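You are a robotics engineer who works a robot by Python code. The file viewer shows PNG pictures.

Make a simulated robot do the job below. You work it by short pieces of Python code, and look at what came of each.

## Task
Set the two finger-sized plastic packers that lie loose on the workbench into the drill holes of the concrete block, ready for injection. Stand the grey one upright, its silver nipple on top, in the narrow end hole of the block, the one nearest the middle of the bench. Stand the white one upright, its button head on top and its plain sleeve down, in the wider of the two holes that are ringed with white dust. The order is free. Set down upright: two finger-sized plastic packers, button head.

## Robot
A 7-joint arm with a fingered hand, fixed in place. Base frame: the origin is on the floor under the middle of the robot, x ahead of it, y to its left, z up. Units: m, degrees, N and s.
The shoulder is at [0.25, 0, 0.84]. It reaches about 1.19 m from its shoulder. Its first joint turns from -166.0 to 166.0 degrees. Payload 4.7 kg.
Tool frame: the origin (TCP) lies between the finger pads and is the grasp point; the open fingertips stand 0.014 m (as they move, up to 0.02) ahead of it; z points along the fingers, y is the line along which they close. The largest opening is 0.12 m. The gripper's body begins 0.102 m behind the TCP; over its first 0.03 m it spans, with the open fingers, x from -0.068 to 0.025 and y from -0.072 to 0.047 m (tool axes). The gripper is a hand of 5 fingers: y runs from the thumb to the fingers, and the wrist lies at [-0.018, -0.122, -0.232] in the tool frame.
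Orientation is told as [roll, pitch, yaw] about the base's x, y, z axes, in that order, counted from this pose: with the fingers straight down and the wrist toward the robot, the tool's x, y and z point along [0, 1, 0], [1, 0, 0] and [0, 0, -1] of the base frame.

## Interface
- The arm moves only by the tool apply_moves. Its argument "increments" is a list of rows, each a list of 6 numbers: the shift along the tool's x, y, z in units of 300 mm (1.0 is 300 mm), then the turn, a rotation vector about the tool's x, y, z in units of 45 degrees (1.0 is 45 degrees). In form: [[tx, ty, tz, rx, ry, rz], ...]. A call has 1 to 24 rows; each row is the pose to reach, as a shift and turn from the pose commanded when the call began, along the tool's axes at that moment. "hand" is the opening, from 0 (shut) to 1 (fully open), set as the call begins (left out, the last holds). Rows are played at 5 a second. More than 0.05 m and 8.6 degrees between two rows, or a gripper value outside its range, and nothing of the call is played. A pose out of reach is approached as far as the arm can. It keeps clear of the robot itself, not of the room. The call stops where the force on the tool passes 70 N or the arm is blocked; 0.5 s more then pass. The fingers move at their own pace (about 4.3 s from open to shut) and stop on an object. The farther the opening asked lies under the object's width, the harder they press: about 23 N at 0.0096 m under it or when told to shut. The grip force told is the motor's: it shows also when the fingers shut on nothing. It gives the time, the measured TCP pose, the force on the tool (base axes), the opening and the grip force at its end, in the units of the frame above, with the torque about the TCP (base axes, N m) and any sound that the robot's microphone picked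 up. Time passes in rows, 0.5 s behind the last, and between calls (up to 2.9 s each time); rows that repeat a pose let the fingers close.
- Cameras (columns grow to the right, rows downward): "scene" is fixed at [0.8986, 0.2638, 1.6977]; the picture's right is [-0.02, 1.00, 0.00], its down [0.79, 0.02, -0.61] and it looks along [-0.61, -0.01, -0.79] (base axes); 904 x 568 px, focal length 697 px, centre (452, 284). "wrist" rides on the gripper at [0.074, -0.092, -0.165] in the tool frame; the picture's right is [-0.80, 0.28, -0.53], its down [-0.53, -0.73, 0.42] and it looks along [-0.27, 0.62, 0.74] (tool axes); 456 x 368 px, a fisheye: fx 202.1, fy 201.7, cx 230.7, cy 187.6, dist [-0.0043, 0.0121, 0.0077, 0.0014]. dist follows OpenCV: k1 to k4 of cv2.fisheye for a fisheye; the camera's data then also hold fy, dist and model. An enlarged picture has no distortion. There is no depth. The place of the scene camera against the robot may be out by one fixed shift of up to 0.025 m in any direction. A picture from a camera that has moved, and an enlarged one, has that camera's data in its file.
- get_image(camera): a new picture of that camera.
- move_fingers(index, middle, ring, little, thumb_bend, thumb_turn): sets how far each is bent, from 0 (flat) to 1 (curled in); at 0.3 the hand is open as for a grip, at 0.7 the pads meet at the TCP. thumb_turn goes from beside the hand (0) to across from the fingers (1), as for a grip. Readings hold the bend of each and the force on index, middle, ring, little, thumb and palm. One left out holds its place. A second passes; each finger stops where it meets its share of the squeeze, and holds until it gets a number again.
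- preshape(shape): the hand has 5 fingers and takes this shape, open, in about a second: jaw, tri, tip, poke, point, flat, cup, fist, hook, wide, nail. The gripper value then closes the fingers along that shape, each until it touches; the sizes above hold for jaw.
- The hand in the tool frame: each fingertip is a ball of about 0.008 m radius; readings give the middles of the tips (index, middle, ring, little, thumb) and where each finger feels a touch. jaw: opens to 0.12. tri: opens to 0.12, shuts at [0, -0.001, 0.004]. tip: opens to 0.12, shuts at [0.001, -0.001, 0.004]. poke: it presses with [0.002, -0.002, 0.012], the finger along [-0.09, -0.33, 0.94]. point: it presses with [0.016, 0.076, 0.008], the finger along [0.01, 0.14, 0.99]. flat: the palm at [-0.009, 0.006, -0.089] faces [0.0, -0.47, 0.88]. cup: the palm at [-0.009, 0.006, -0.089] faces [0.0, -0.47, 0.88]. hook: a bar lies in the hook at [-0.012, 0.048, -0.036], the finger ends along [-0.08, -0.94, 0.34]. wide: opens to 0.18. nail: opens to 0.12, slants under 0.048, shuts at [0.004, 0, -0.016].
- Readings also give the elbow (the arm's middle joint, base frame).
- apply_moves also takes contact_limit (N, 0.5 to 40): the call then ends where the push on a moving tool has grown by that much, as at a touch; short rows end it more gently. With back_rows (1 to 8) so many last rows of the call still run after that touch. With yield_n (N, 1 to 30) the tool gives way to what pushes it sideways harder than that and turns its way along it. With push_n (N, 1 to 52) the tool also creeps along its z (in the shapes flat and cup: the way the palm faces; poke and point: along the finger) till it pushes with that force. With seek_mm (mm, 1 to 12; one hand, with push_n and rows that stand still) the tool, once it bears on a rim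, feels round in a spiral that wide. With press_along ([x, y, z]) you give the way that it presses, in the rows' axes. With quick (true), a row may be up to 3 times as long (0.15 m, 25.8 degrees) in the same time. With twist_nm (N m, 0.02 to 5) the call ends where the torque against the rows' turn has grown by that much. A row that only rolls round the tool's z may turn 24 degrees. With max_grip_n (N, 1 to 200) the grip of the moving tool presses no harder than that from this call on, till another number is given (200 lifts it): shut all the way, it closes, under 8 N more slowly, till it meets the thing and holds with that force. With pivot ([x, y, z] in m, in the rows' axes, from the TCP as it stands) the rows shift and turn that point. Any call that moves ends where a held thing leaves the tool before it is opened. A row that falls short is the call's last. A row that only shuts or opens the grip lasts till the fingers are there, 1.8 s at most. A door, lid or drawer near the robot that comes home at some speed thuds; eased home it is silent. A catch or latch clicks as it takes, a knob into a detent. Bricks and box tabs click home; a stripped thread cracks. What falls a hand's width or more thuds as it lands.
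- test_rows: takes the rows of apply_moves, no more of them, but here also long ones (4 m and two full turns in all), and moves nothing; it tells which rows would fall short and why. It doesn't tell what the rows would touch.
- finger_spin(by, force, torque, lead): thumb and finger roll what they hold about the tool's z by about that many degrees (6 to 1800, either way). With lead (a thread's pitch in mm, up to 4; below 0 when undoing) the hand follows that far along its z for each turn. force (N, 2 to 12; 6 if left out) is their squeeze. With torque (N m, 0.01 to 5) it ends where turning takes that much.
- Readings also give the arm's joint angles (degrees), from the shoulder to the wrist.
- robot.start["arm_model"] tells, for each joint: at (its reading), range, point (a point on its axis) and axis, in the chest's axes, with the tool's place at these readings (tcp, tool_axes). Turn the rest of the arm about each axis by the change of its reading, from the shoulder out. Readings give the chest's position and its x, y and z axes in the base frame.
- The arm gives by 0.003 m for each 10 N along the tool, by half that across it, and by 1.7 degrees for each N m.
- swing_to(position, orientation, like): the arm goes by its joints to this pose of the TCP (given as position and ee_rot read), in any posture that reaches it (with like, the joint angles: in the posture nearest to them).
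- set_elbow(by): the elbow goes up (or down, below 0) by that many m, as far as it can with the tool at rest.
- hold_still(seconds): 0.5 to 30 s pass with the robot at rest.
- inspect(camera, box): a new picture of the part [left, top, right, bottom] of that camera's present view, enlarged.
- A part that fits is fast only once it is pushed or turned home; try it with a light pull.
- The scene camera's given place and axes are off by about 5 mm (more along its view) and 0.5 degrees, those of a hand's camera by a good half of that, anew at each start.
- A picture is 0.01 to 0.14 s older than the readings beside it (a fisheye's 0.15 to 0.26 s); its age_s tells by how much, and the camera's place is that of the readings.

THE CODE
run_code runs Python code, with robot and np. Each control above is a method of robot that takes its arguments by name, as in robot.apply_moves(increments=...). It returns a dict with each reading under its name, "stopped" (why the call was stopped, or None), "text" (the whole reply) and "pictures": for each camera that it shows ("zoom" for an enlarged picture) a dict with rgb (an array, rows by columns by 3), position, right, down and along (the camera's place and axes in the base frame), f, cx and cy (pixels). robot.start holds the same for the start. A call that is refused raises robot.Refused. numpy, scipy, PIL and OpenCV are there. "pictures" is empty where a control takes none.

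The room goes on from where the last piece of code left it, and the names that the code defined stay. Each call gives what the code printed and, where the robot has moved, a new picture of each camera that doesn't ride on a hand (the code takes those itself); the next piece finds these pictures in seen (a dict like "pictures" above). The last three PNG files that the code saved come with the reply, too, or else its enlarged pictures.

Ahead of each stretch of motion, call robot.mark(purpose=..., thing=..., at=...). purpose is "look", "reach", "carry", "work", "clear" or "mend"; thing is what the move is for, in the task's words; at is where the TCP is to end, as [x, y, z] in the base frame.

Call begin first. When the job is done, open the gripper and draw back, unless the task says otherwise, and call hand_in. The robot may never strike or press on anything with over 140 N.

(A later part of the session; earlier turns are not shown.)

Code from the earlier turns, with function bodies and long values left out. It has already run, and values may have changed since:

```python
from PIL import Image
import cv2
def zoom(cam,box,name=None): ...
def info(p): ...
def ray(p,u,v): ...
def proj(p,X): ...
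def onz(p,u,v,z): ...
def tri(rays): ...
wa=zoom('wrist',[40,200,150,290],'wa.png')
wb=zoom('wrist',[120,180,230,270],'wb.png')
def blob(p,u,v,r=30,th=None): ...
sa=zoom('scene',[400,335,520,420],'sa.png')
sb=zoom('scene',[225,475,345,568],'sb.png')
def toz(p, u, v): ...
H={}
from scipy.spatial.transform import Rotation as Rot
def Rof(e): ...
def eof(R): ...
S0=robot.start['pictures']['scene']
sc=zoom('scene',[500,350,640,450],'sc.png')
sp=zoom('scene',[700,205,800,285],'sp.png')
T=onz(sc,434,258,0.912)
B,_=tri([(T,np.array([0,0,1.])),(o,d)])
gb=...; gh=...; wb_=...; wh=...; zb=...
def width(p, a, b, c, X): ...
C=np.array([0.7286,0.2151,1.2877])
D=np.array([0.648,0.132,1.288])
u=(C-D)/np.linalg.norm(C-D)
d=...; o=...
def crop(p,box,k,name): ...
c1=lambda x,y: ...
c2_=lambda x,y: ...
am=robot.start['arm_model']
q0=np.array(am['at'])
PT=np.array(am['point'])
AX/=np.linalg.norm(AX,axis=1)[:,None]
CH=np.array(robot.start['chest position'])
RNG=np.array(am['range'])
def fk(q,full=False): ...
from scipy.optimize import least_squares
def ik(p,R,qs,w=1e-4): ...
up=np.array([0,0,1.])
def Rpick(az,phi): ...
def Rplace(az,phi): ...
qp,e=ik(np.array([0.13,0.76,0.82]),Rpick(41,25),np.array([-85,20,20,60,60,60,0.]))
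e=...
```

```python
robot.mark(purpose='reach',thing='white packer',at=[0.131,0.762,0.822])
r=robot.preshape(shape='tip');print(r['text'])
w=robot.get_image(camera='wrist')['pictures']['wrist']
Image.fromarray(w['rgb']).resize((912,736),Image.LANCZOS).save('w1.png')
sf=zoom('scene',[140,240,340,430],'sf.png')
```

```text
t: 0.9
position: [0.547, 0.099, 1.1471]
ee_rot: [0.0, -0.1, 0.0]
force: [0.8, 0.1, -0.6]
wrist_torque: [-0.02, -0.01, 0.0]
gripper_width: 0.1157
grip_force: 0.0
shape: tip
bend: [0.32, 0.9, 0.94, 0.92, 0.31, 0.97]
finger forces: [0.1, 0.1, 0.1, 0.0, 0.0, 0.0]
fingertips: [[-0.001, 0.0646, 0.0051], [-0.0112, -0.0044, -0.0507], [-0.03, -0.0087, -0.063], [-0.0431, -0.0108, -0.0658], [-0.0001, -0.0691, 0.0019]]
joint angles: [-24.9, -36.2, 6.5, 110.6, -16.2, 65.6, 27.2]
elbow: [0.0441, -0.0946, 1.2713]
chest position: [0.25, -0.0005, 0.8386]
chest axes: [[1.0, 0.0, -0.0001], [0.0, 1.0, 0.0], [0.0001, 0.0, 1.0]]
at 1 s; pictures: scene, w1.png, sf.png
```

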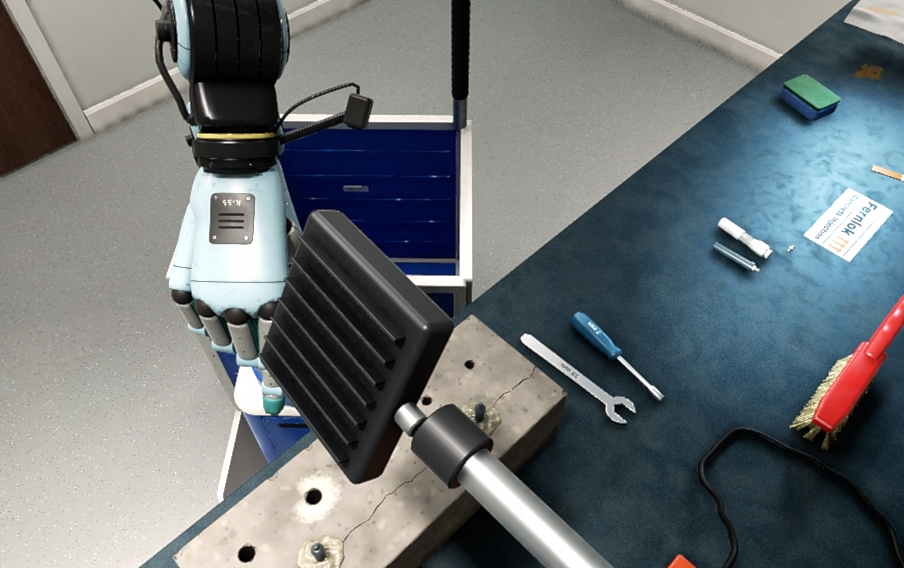

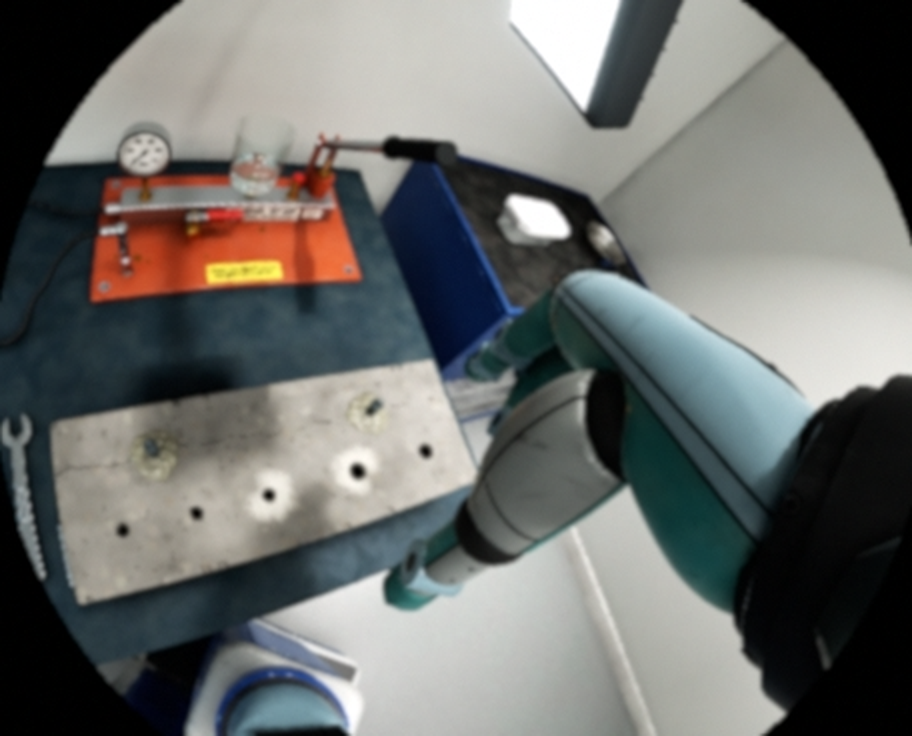

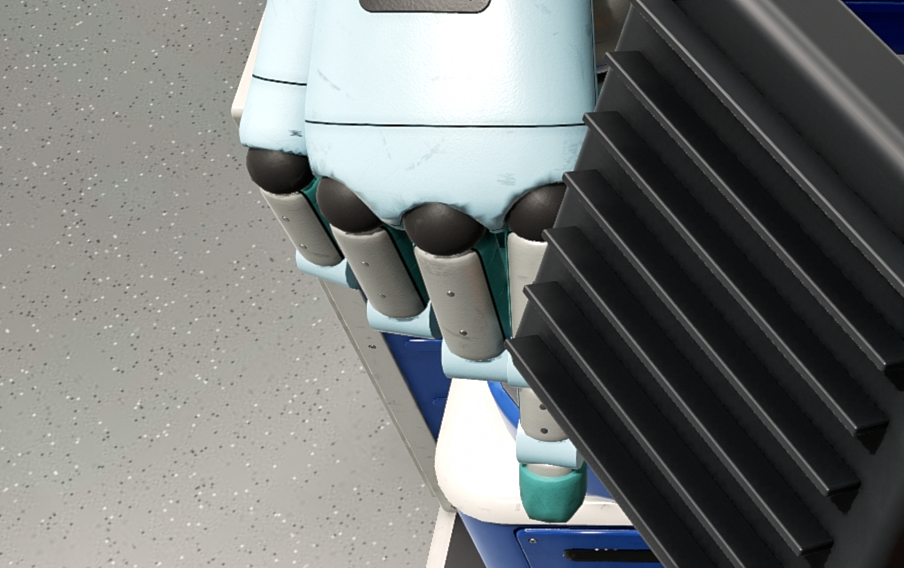

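```python
from scipy.spatial.transform import Slerp
CMD={'p':np.array(r['position']),'R':Rof([0,0,0])}
LAST={'r':r}
def meas(r=None):
    r=r or LAST['r'];return np.array(r['position']),Rof(r['ee_rot'])
def rows_of(poses):
    p0,Rc=CMD['p'],CMD['R']
    return [list(map(float,np.r_[Rc.T@(p-p0)/0.3,np.degrees(Rot.from_matrix(Rc.T@R).as_rotvec())/45])) for p,R in poses]
def prof(n,ramp=0.25):
    t=(np.arange(n)+0.5)/n;v=np.minimum(1,np.minimum(t,1-t)/ramp+0.05);s=np.cumsum(v);return s/s[-1]
def bez(P,s):
    P=[np.array(a,float) for a in P]
    while len(P)>1:P=[(1-s)*a+s*b for a,b in zip(P[:-1],P[1:])]
    return P[0]
def path(p,R,n,via=(),ramp=0.25,rs=(0,1)):
    sl=Slerp([0,1],Rot.from_matrix([CMD['R'],R]))
    return [(bez([CMD['p'],*via,p],s),sl(np.clip((s-rs[0])/(rs[1]-rs[0]),0,1)).as_matrix()) for s in prof(n,ramp)]
def steps(poses):
    ps=[(CMD['p'],CMD['R'])]+poses
    return max(np.linalg.norm(a[0]-b[0]) for a,b in zip(ps[:-1],ps[1:])),max(np.degrees(Rot.from_matrix(a[1].T@b[1]).magnitude()) for a,b in zip(ps[:-1],ps[1:]))
def go(poses,quiet=False,**kw):
    r=robot.apply_moves(increments=rows_of(poses),**kw);LAST['r']=r
    if r['stopped'] or 'push_n' in kw or 'yield_n' in kw: CMD['p'],CMD['R']=meas(r)
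    else: CMD['p'],CMD['R']=np.array(poses[-1][0]),poses[-1][1]
    if not quiet: print(r['text'].split('chest position')[0],'stopped',r['stopped'],'cmd',CMD['p'],eof(CMD['R']))
    return r
np.set_printoptions(precision=4,suppress=True,linewidth=170)
PHI=30
ps=path(np.array([0.16,0.72,0.96]),Rpick(41.2,PHI),24,via=[(0.40,0.45,1.04)])
print(steps(ps));print(robot.test_rows(increments=rows_of(ps))['text'])
q=q0.copy()
for p,R in ps[::3]:
    q,e=ik(p,R,q);print(p,q.round(0),round(e,3),'wrist',p+R@[-0.018,-0.122,-0.232],'cam',p+R@[0.074,-0.092,-0.165],'kn',p+R@[0.028,0.05,-0.1])
```

```text
(np.float64(0.04160734784024546), np.float64(7.148662046067648))
every row is in reach
fingertips at the last pose, as now bent (base frame): [[0.116, 0.766, 0.956], [0.189, 0.74, 0.999], [0.209, 0.751, 1.0], [0.221, 0.758, 0.997], [0.205, 0.667, 0.959]]
[0.5449 0.104  1.1456] [-26. -36.   7. 111. -16.  66.  27.] 0.0 wrist [0.4242 0.0836 1.378 ] cam [0.4524 0.1762 1.3111] kn [0.5949 0.1326 1.2454]
[0.5221 0.1563 1.1296] [-34. -36.   7. 111. -13.  65.  26.] 0.0 wrist [0.4174 0.1122 1.3665] cam [0.4267 0.2093 1.3007] kn [0.5712 0.1912 1.2279]
[0.4741 0.257  1.099 ] [-47. -33.   9. 112.  -5.  62.  21.] 0.0 wrist [0.4118 0.1752 1.3408] cam [0.3831 0.2716 1.2798] kn [0.5182 0.3035 1.1948]
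[0.4173 0.362  1.0672] [-58. -27.  12. 110.   7.  56.   9.] 0.0 wrist [0.4124 0.2574 1.3082] cam [0.3458 0.3391 1.2557] kn [0.4519 0.4187 1.1614]
[0.3557 0.4629 1.0368] [-66. -17.  15. 104.  21.  53.  -9.] 0.0 wrist [0.4121 0.3572 1.2706] cam [0.3163 0.4114 1.229 ] kn [0.3778 0.5257 1.1308]
[0.2892 0.5596 1.0078] [-72.  -5.  18.  94.  35.  56. -28.] 0.0 wrist [0.4025 0.4746 1.2291] cam [0.29   0.4925 1.1993] kn [0.2975 0.6237 1.1032]
[0.2188 0.651  0.9805] [-78.  10.  17.  80.  44.  64. -44.] 0.0 wrist [0.376  0.6053 1.186 ] cam [0.2619 0.5836 1.167 ] kn [0.2139 0.7115 1.0784]
[0.1711 0.7074 0.9637] [-82.  22.  15.  68.  47.  72. -50.] 0.0 wrist [0.3473 0.6943 1.1582] cam [0.24   0.6477 1.145 ] kn [0.159  0.7633 1.0638]
at 1 s; pictures: scene
```

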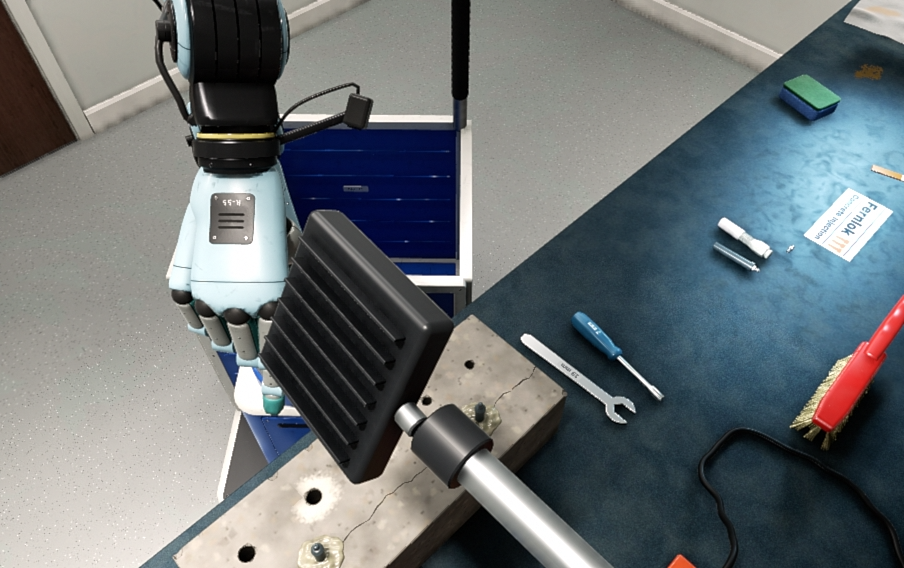

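```python
r=go(ps,hand=0.032/0.12)
def wpic(name=None):
    w=robot.get_image(camera='wrist')['pictures']['wrist']
    if name: Image.fromarray(w['rgb']).resize((912,736),Image.LANCZOS).save(name)
    return w
def zat(cam,X,half,name=None,k=2):
    p=wpic() if cam=='wrist' else S0
    u,v=proj(p,X);Wd,Ht=p['rgb'].shape[1],p['rgb'].shape[0]
    z=zoom(cam,[int(max(0,u-half)),int(max(0,v-half)),int(min(Wd,u+half)),int(min(Ht,v+half))])
    if name:
        im=Image.fromarray(z['rgb'])
        if cam=='wrist': im=im.resize((im.width*k,im.height*k),Image.BICUBIC)
        im.save(name)
    return z
w2=wpic('w2.png')
wz2=zat('wrist',(wb_+gh)/2,45,'wz2.png');info(wz2)
```

```text
t: 6.3
position: [0.1615, 0.7186, 0.9601]
ee_rot: [30.0, 0.0, 131.2]
force: [-0.8, -0.2, -0.3]
wrist_torque: [0.03, 0.02, -0.02]
gripper_width: 0.0291
grip_force: 0.0
shape: tip
bend: [0.59, 0.93, 0.95, 0.96, 0.6, 1.0]
finger forces: [0.1, 0.1, 0.0, 0.1, 0.1, 0.0]
fingertips: [[0.0003, 0.0244, 0.0048], [-0.0103, -0.0042, -0.0555], [-0.0287, -0.0077, -0.0657], [-0.0426, -0.0097, -0.0731], [0.0, -0.0247, 0.0035]]
joint angles: [-82.7, 24.6, 14.9, 65.3, 48.0, 74.0, -51.7]
elbow: [0.2857, 0.2894, 1.2208]
joints allow a turn about the tool's z of: [130.0, -60.0]
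 stopped None cmd [0.16 0.72 0.96] [ 30.    0.  131.2]
{'position': array([0.2361, 0.6617, 1.1402]), 'right': array([0.5404, 0.8397, 0.0534]), 'down': array([ 0.6683, -0.3897, -0.6337]), 'along': array([-0.5113,  0.3781, -0.7717]), 'f': 878.1, 'cx': 292.5, 'cy': -71.9, 'age_s': 0.202} (456, 456, 3)
at 6 s; pictures: scene, w2.png, wz2.png
```

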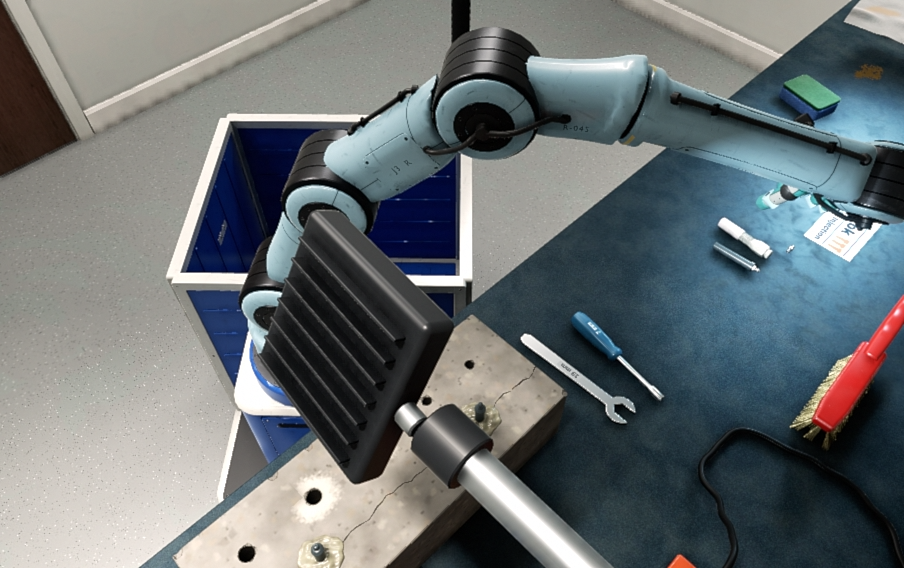

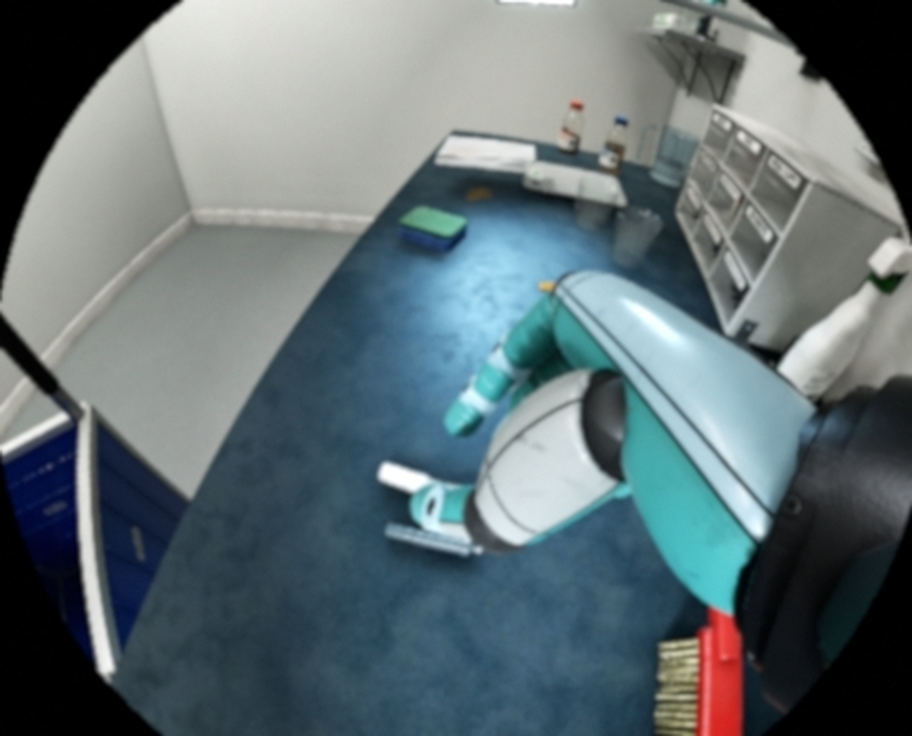

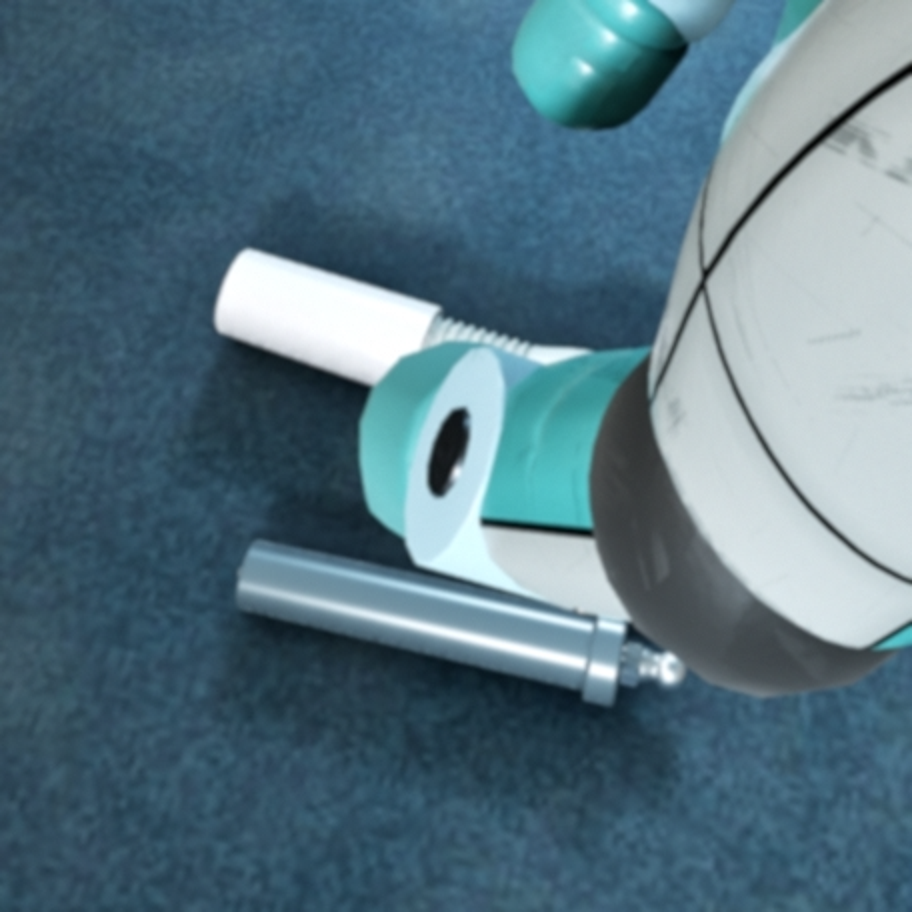

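```python
h=lambda x,y:(x/2,y/2)
for nm,a,b in [('white bottom',c2_(120,143),h(233,291)),('grey bottom',c1(97,138),h(250,576)),('ball',c1(1010,673),h(668,668))]:
    print(nm,tri([ray(sp,*a),ray(wz2,*b)]),onz(wz2,*b,0.818),onz(sp,*a,0.818))
pt,Rt=meas()
sf2=zat('scene',pt,48)
im=sf2['rgb'].copy()
for f in LAST['r']['fingertips']:
    X=pt+Rt@np.array(f); q=proj(sf2,X); rr=0.008*sf2['f']/((X-sf2['position'])@sf2['along'])
    cv2.circle(im,(int(q[0]),int(q[1])),int(rr),(255,0,0),1)
Image.fromarray(im).save('sf.png')
wf=zat('wrist',pt,40)
im=cv2.resize(wf['rgb'],None,fx=2,fy=2,interpolation=cv2.INTER_CUBIC)
for f in LAST['r']['fingertips']:
    X=pt+Rt@np.array(f); q=proj(wf,X)*2; rr=2*0.008*wf['f']/((X-wf['position'])@wf['along'])
    cv2.circle(im,(int(q[0]),int(q[1])),int(rr),(255,0,0),1)
Image.fromarray(im).save('wf.png')
```

```text
white bottom (array([0.0904, 0.6986, 0.8379]), [np.float64(0.0006186871066541797), np.float64(0.0006186871066542513)]) [0.0803 0.7006 0.818 ] [0.0722 0.7091 0.818 ]
grey bottom (array([0.1352, 0.6801, 0.829 ]), [np.float64(0.0012730478623977344), np.float64(0.0012730478623976934)]) [0.1308 0.6797 0.818 ] [0.1265 0.6863 0.818 ]
ball (array([0.1858, 0.7353, 0.8278]), [np.float64(0.0040026014406825345), np.float64(0.004002601440682462)]) [0.1825 0.7338 0.818 ] [0.1791 0.7445 0.818 ]
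at 6 s; pictures: sf.png, wf.png
```

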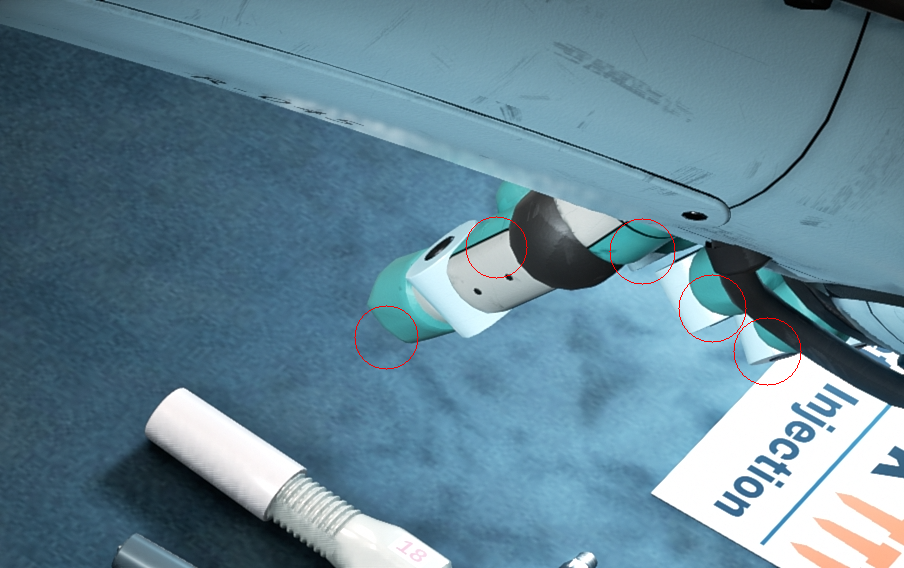

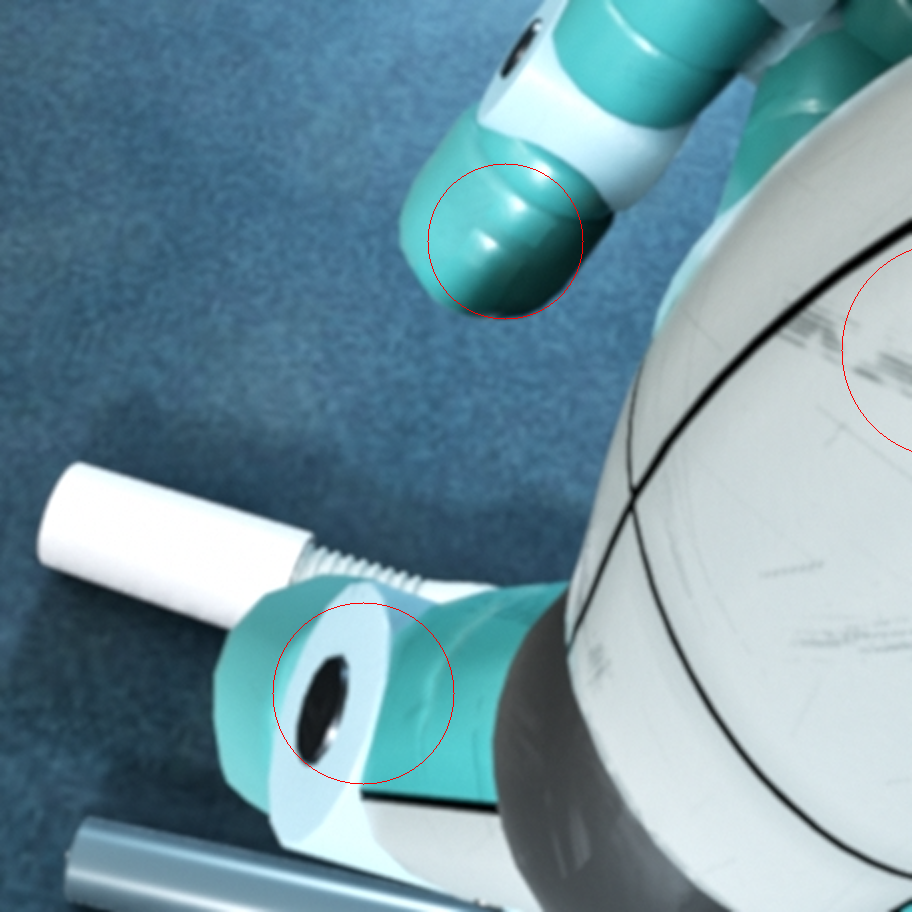

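```python
OBS={'p2':meas()}
r=go(path(np.array([0.138,0.752,0.865]),Rpick(41.2,PHI),7,ramp=0.4))
wz3=zat('wrist',np.array([0.13,0.718,0.812]),58,'wz3.png');info(wz3)
sf3=zoom('scene',[690,170,840,285],'sf3.png')
OBS['p3']=meas()
```

```text
t: 8.2
position: [0.1359, 0.7507, 0.8663]
ee_rot: [30.0, 0.0, 131.2]
force: [0.3, 1.0, -0.2]
wrist_torque: [0.02, 0.02, 0.01]
gripper_width: 0.0291
grip_force: 0.1
shape: tip
bend: [0.59, 0.93, 0.95, 0.96, 0.6, 1.0]
finger forces: [0.0, 0.1, 0.0, 0.0, 0.0, 0.1]
fingertips: [[0.0003, 0.0244, 0.0048], [-0.0103, -0.0042, -0.0555], [-0.0287, -0.0077, -0.0657], [-0.0426, -0.0097, -0.0731], [0.0, -0.0247, 0.0035]]
joint angles: [-84.9, 29.9, 18.1, 64.3, 50.3, 67.5, -56.2]
elbow: [0.2783, 0.3322, 1.1816]
joints allow a turn about the tool's z of: [140.0, -70.0]
 stopped None cmd [0.138 0.752 0.865] [ 30.    0.  131.2]
{'position': array([0.2113, 0.6934, 1.0464]), 'right': array([0.5392, 0.8404, 0.0544]), 'down': array([ 0.6683, -0.3877, -0.6349]), 'along': array([-0.5125,  0.3787, -0.7707]), 'f': 621.5, 'cx': 349.5, 'cy': -35.4, 'age_s': 0.196} (456, 456, 3)
at 8 s; pictures: scene, wz3.png, sf3.png
```

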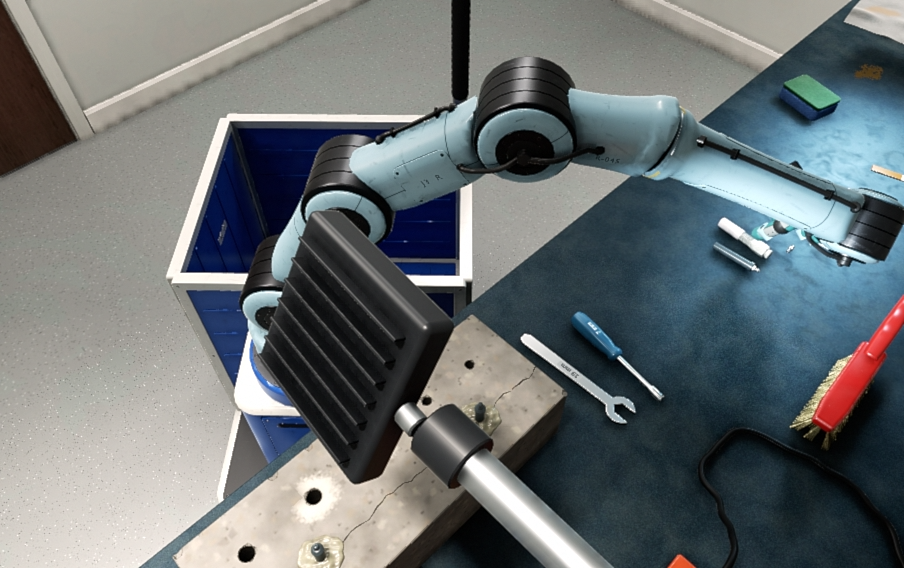

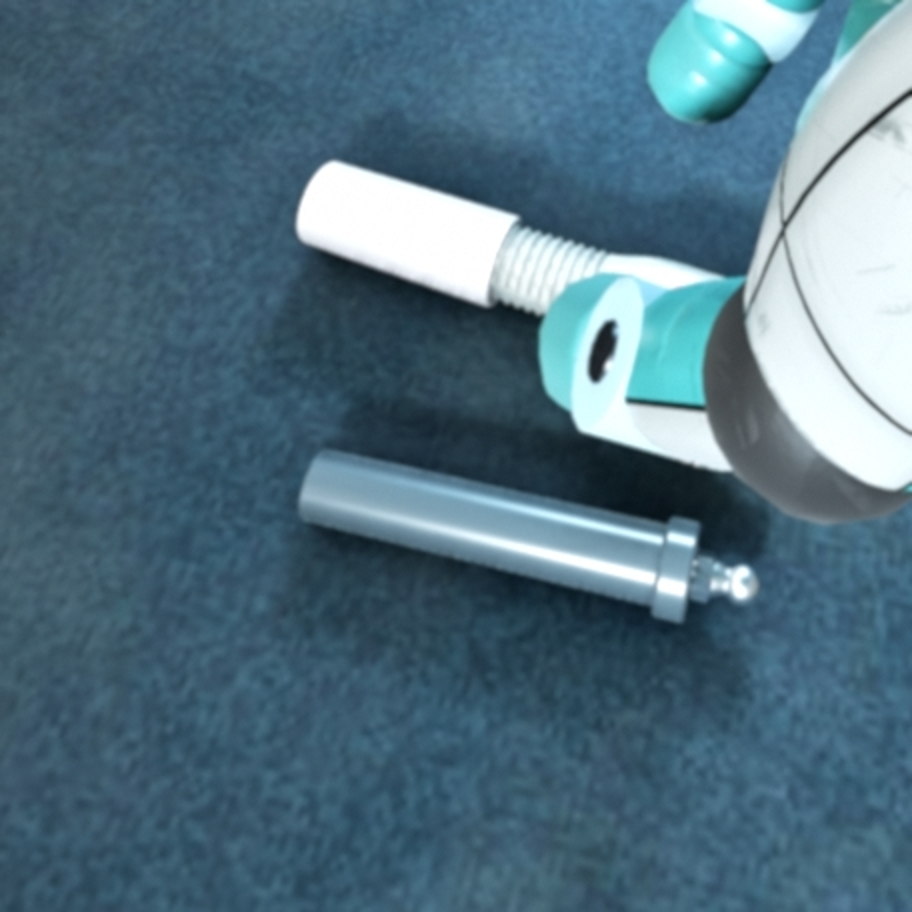

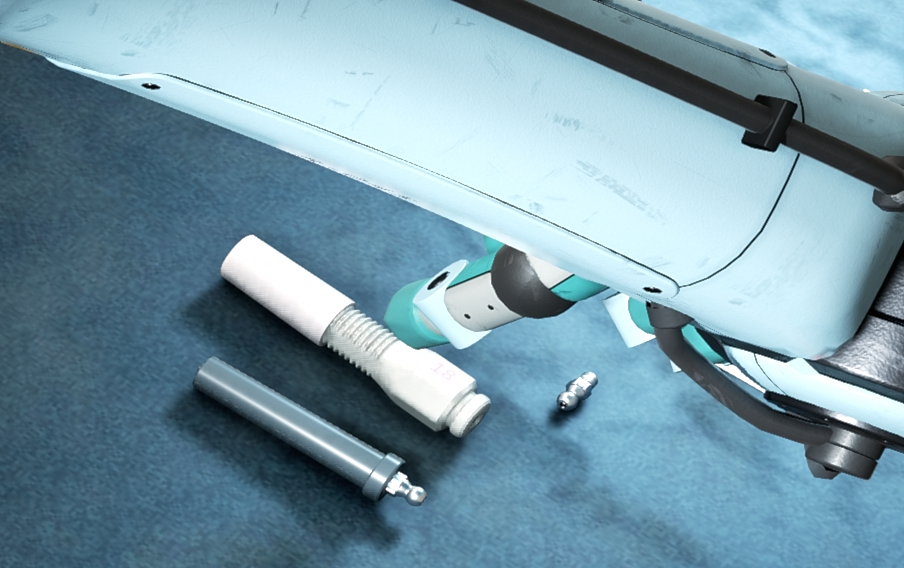

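```python
F={'wb':(c2_(120,143),h(233,291),h(318,202)),'gb':(c1(97,138),h(250,576),h(315,485)),'ball':(c1(1010,673),h(668,668),h(741,584)),'collar':(c1(900,606),h(620,663),h(692,571))}
for k,(a,b,c) in F.items(): print(k,tri([ray(wz2,*b),ray(wz3,*c)]))
def ortho(p,z,c=(0.13,0.72),half=0.075,res=0.0002):
    n=int(2*half/res);xs=c[0]-half+np.arange(n)*res;ys=c[1]-half+np.arange(n)*res
    X,Y=np.meshgrid(xs,ys,indexing='ij');P=np.stack([X,Y,np.full_like(X,z)],-1)-p['position']
    d=P@p['along'];u=p['cx']+p['f']*(P@p['right'])/d;v=p['cy']+p['f']*(P@p['down'])/d
    return cv2.remap(p['rgb'],(u-0.5).astype(np.float32),(v-0.5).astype(np.float32),cv2.INTER_CUBIC)
for z in (0.80,0.81,0.82,0.83):
    out=[]
    for i,p in enumerate((sp,wz2,wz3)):
        A=onz(p,*F['wb'][i],z);Bb=onz(p,*F['ball'][i],z);out.append((A[:2],round(np.linalg.norm(A-Bb),4)))
    print(z,out)
for p,key,uv in ((sf2,'p2',(405,305)),(sf3,'p3',(417,316))):
    pt,Rt=OBS[key];X=pt+Rt@np.array([0,-0.0247,0.0035]);o,d=ray(p,*uv);print(proj(p,X),(X-o)-d*((X-o)@d))
```

```text
wb (array([0.0744, 0.7023, 0.8068]), [np.float64(0.000554270706701764), np.float64(0.0005542707067016947)])
gb (array([0.1245, 0.6808, 0.8004]), [np.float64(0.0005065455492327453), np.float64(0.0005065455492326125)])
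ball (array([0.1779, 0.7404, 0.7894]), [np.float64(0.00033201343974549054), np.float64(0.00033201343974537795)])
collar (array([0.1677, 0.7379, 0.7652]), [np.float64(4.5926242023722834e-05), np.float64(4.592624202384984e-05)])
0.8 [(array([0.0553, 0.7182]), np.float64(0.1149)), (array([0.0716, 0.7027]), np.float64(0.1134)), (array([0.0701, 0.703 ]), np.float64(0.1151))]
0.81 [(array([0.0647, 0.7131]), np.float64(0.1136)), (array([0.0764, 0.7015]), np.float64(0.1101)), (array([0.0758, 0.7026]), np.float64(0.1105))]
0.82 [(array([0.0741, 0.7081]), np.float64(0.1123)), (array([0.0813, 0.7003]), np.float64(0.1067)), (array([0.0815, 0.7022]), np.float64(0.1058))]
0.83 [(array([0.0835, 0.703 ]), np.float64(0.1111)), (array([0.0861, 0.6991]), np.float64(0.1034)), (array([0.0873, 0.7018]), np.float64(0.1011))]
[386.1627 337.0091] [ 0.0046 -0.0035 -0.0066]
[400.8767 339.1112] [ 0.0044 -0.0041 -0.0063]
at 8 s; pictures: none, as the robot has not moved
```

```python
A=onz(wz3,*h(318,202),0.8125);Bq=onz(wz3,*h(505,261),0.813);print(A,Bq,np.degrees(np.arctan2(*(Bq-A)[[1,0]])))
aw=np.array([np.cos(np.radians(41.2)),np.sin(np.radians(41.2)),0]);nw=np.cross(up,aw)
G=A+0.080*aw+0.0005*nw;print(G)
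Rp=Rpick(41.2,PHI)
zs=[0.860,0.855,0.850,0.845,0.840,0.835,0.831,0.828,0.8255,0.8235]+list(np.arange(0.822,0.8049,-0.0013))
p0=CMD['p'].copy()
ps=[(np.r_[p0[:2]+(G[:2]-p0[:2])*min(1,(i+1)/4),z],Rp) for i,z in enumerate(zs[:24])]
robot.mark(purpose='reach',thing='white packer',at=[float(G[0]),float(G[1]),0.817])
r=go(ps,contact_limit=3)
wz4=zat('wrist',G-0.02*aw,58,'wz4.png')
sf4=zoom('scene',[700,205,800,285],'sf4.png')
```

```text
[0.0773 0.7025 0.8125] [0.1084 0.7288 0.813 ] 40.2328033167609
[0.1371 0.7556 0.8125]
t: 12.4
position: [0.1372, 0.7558, 0.8152]
ee_rot: [30.0, 0.0, 131.1]
force: [-0.4, -0.4, 1.0]
wrist_torque: [0.02, 0.0, 0.0]
gripper_width: 0.0327
grip_force: 0.1
shape: tip
bend: [0.59, 0.93, 0.95, 0.96, 0.58, 1.0]
finger forces: [0.4, 0.0, 0.1, 0.0, 0.2, 0.0]
fingertips: [[0.0003, 0.0244, 0.0048], [-0.0103, -0.0042, -0.0555], [-0.0287, -0.0077, -0.0657], [-0.0426, -0.0097, -0.0731], [-0.0001, -0.0253, 0.0027]]
touch: [[-0.0067, 0.0244, 0.0147], -, -, -, -]
joint angles: [-84.9, 31.9, 20.2, 64.5, 51.7, 64.8, -59.8]
elbow: [0.2814, 0.347, 1.1615]
joints allow a turn about the tool's z of: [150.0, -70.0]
 stopped stopped in row 19: the force on the tool changed by as much as was asked; the commanded pose now lies on the row's line, as far along as the tool got cmd [0.1372 0.7558 0.8152] [ 30.    0.  131.1]
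at 12 s; pictures: scene, wz4.png, sf4.png
```

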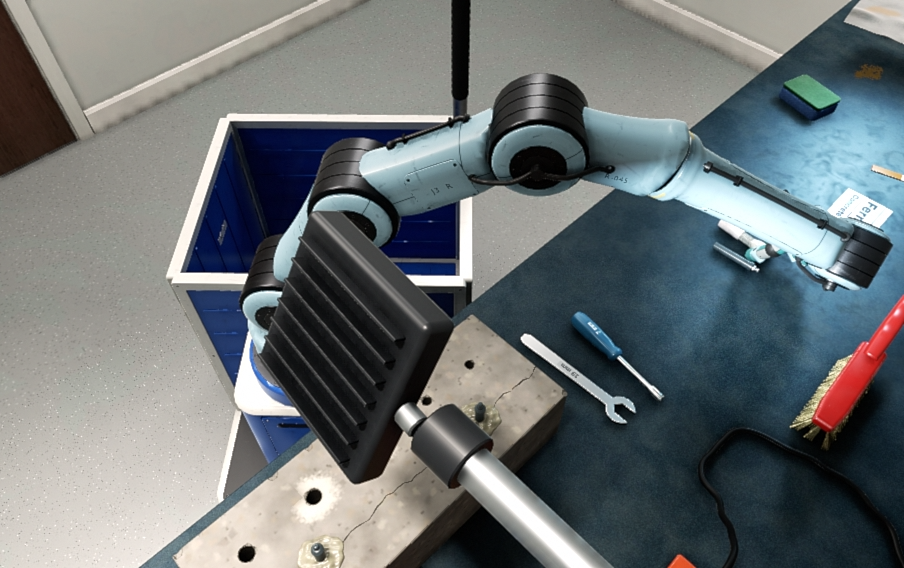

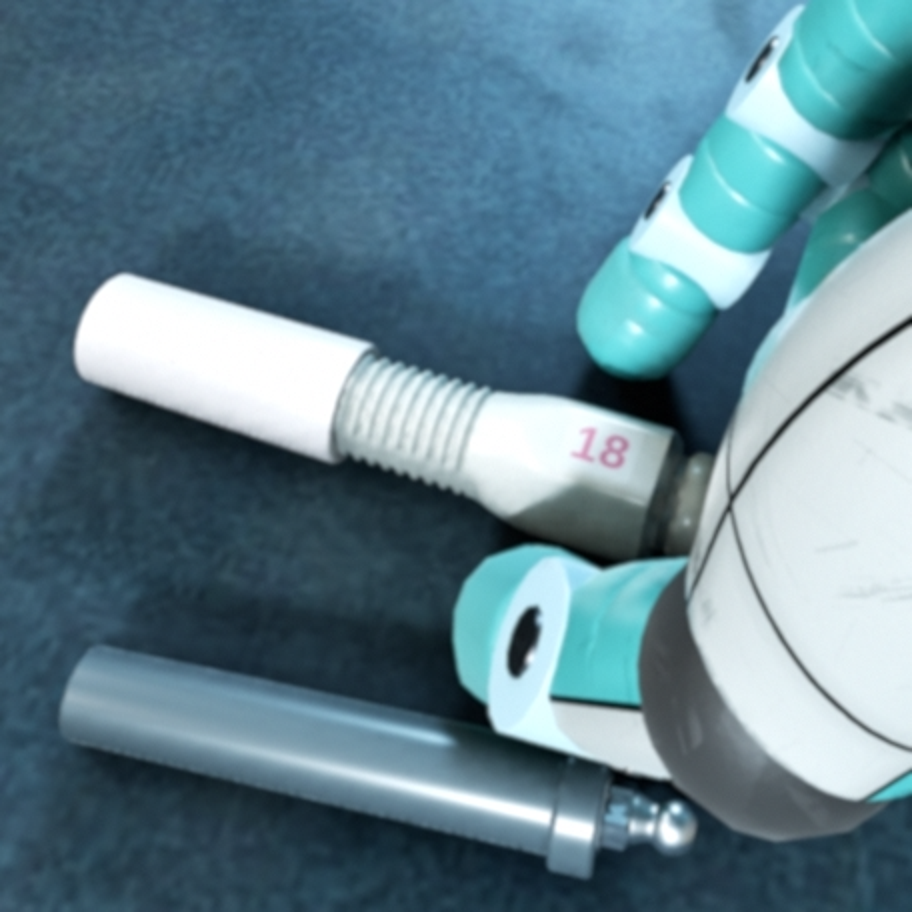

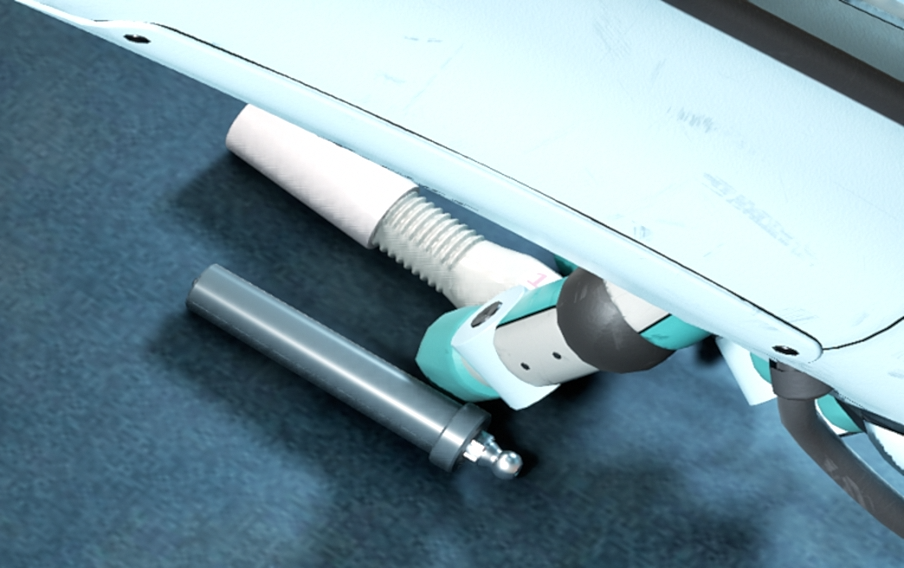

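```python
OBS['p4']=meas();pt,Rt=meas()
A=onz(wz4,*h(103,326),0.8085);Bq=onz(wz4,*h(353,402),0.809);E=onz(wz4,*h(655,493),0.809)
print(A,Bq,E,[(X-pt)@nw for X in (A,Bq,E)],[(X-pt)@aw for X in (A,Bq,E)])
GB=onz(wz4,*h(84,694),0.8055);GC=onz(wz4,*h(598,822),0.8075);GN=onz(wz4,*h(672,829),0.8078);print(GB,GC,GN,np.degrees(np.arctan2(*(GN-GB)[[1,0]])))
off=float(np.clip((E-pt)@nw,-0.002,0.002))
tgt=CMD['p']+off*nw+[0,0,0.0003]
r=go([(tgt,Rp)]*6,hand=0,max_grip_n=12)
wz5=zat('wrist',G-0.02*aw,58,'wz5.png')
sf5=zoom('scene',[700,205,800,285],'sf5.png')
```

```text
[0.0757 0.7011 0.8085] [0.1073 0.7277 0.809 ] [0.1426 0.7581 0.809 ] [np.float64(-0.0006575536263165386), np.float64(-0.0014189263441432443), np.float64(-0.0018832949784191402)] [np.float64(-0.0823501506318288), np.float64(-0.04103718523383437), np.float64(0.00557818698213393)]
[0.1265 0.68   0.8055] [0.1754 0.7283 0.8075] [0.181  0.7356 0.8078] 45.56836354679409
t: 14.3
position: [0.1375, 0.7549, 0.8154]
ee_rot: [30.0, 0.0, 131.1]
force: [-0.2, -1.3, -0.5]
mean force: [0.13, -0.03, 0.17]
wrist_torque: [-0.01, 0.0, 0.01]
gripper_width: 0.0153
grip_force: 11.8
shape: tip
bend: [0.66, 0.99, 1.0, 1.0, 0.63, 1.0]
finger forces: [10.2, 0.0, 0.1, 0.0, 9.9, 0.0]
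fingertips: [[0.0011, 0.0142, 0.0048], [-0.0101, -0.0035, -0.0667], [-0.0297, -0.0077, -0.0747], [-0.0439, -0.0081, -0.0825], [0.0, -0.0192, 0.0024]]
touch: [[-0.001, 0.0083, 0.0062], -, -, -, [-0.0016, -0.013, 0.0063]]
joint angles: [-84.9, 31.6, 20.3, 64.8, 51.8, 64.8, -60.0]
elbow: [0.2834, 0.3459, 1.1638]
joints allow a turn about the tool's z of: [150.0, -70.0]
 stopped None cmd [0.1384 0.7544 0.8155] [ 30.    0.  131.2]
at 14 s; pictures: scene, wz5.png, sf5.png
```

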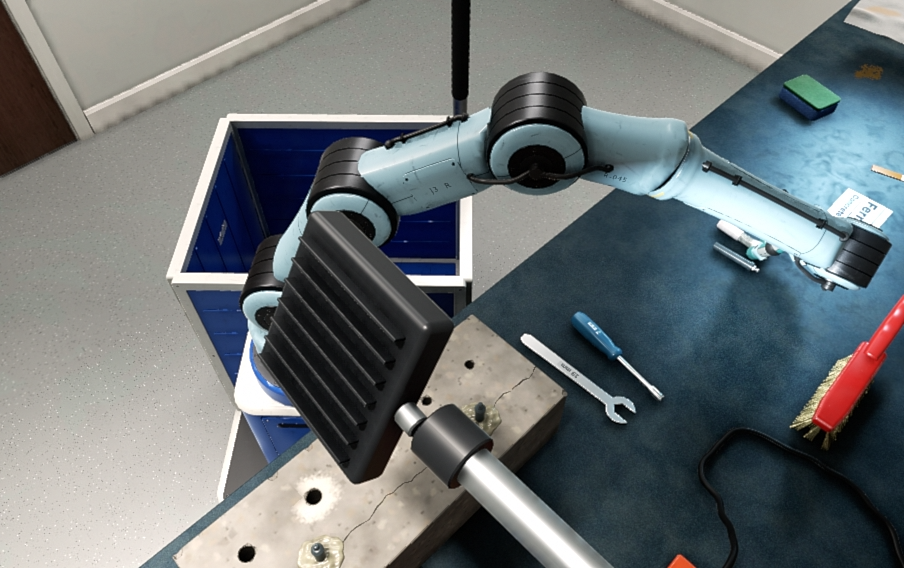

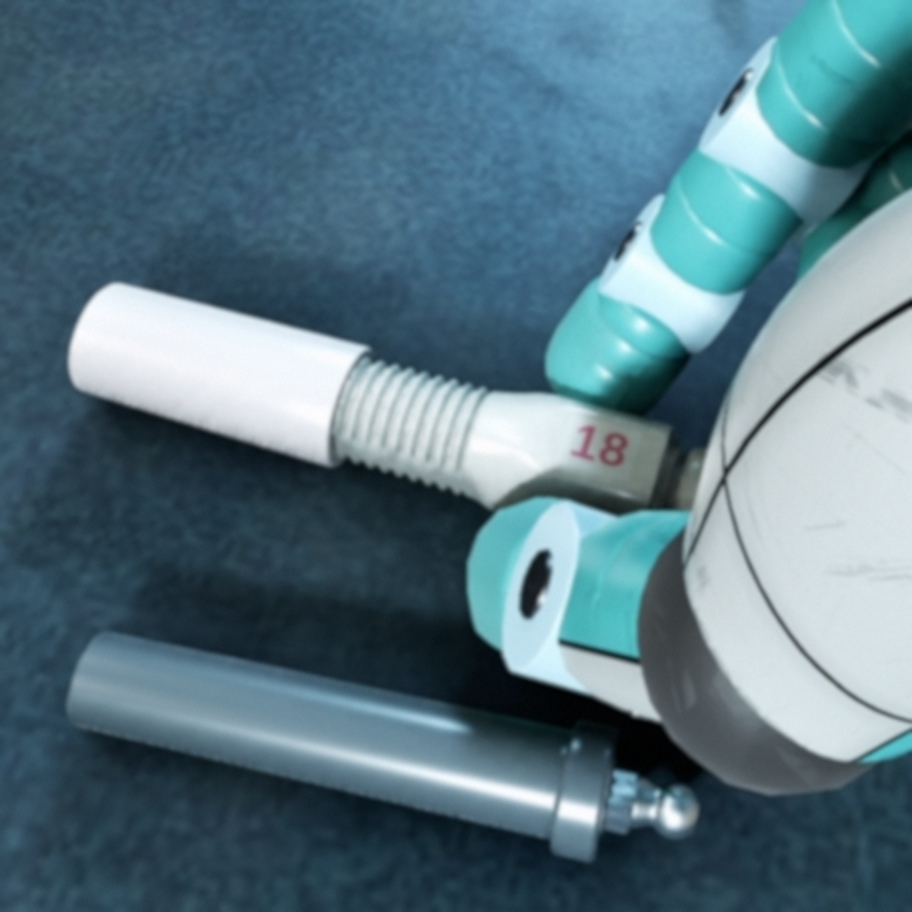

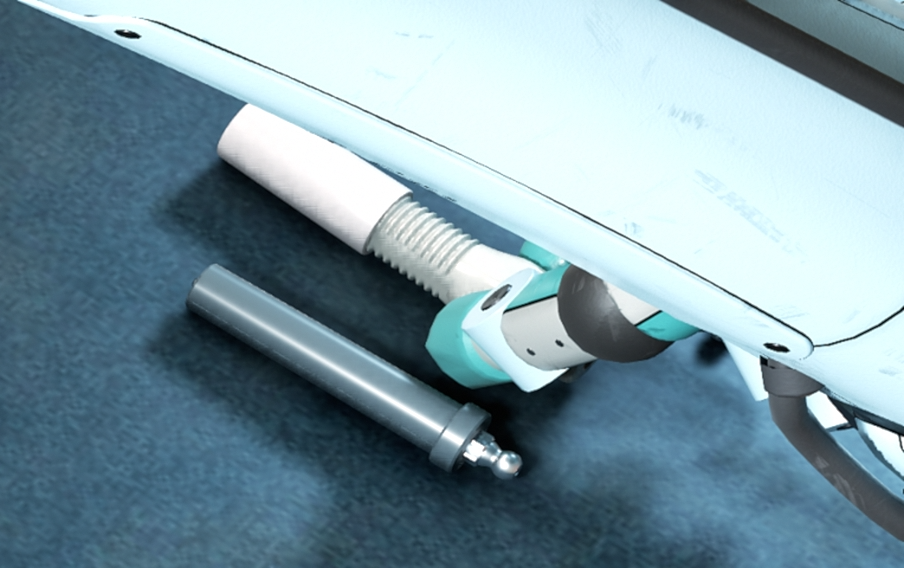

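```python
OBS['p5']=meas()
robot.mark(purpose='carry',thing='white packer',at=[0.603,0.097,0.945])
r=go(path(CMD['p']+[0,0,0.04],Rp,5,ramp=0.4))
pt,Rt=meas()
wz6=zat('wrist',G-0.02*aw+[0,0,0.04],58,'wz6.png')
sf6=zoom('scene',[700,185,820,285],'sf6.png')
```

```text
t: 15.8
position: [0.1386, 0.7524, 0.8567]
ee_rot: [30.0, 0.0, 131.1]
force: [-0.7, -0.6, -0.3]
wrist_torque: [-0.02, -0.02, 0.0]
gripper_width: 0.0152
grip_force: 11.4
shape: tip
bend: [0.66, 1.0, 1.0, 1.0, 0.64, 1.0]
finger forces: [9.6, 0.0, 0.0, 0.0, 9.4, 0.1]
fingertips: [[0.0011, 0.0142, 0.0048], [-0.0104, -0.0025, -0.0699], [-0.03, -0.0056, -0.0772], [-0.044, -0.0055, -0.0839], [-0.0003, -0.018, 0.0035]]
touch: [[-0.0008, 0.0077, 0.0063], -, -, -, [-0.0013, -0.0124, 0.0063]]
joint angles: [-84.8, 30.4, 18.5, 63.9, 50.4, 67.2, -56.7]
elbow: [0.2795, 0.3306, 1.1792]
joints allow a turn about the tool's z of: [140.0, -70.0]
 stopped None cmd [0.1384 0.7544 0.8555] [ 30.    0.  131.2]
at 16 s; pictures: scene, wz6.png, sf6.png
```

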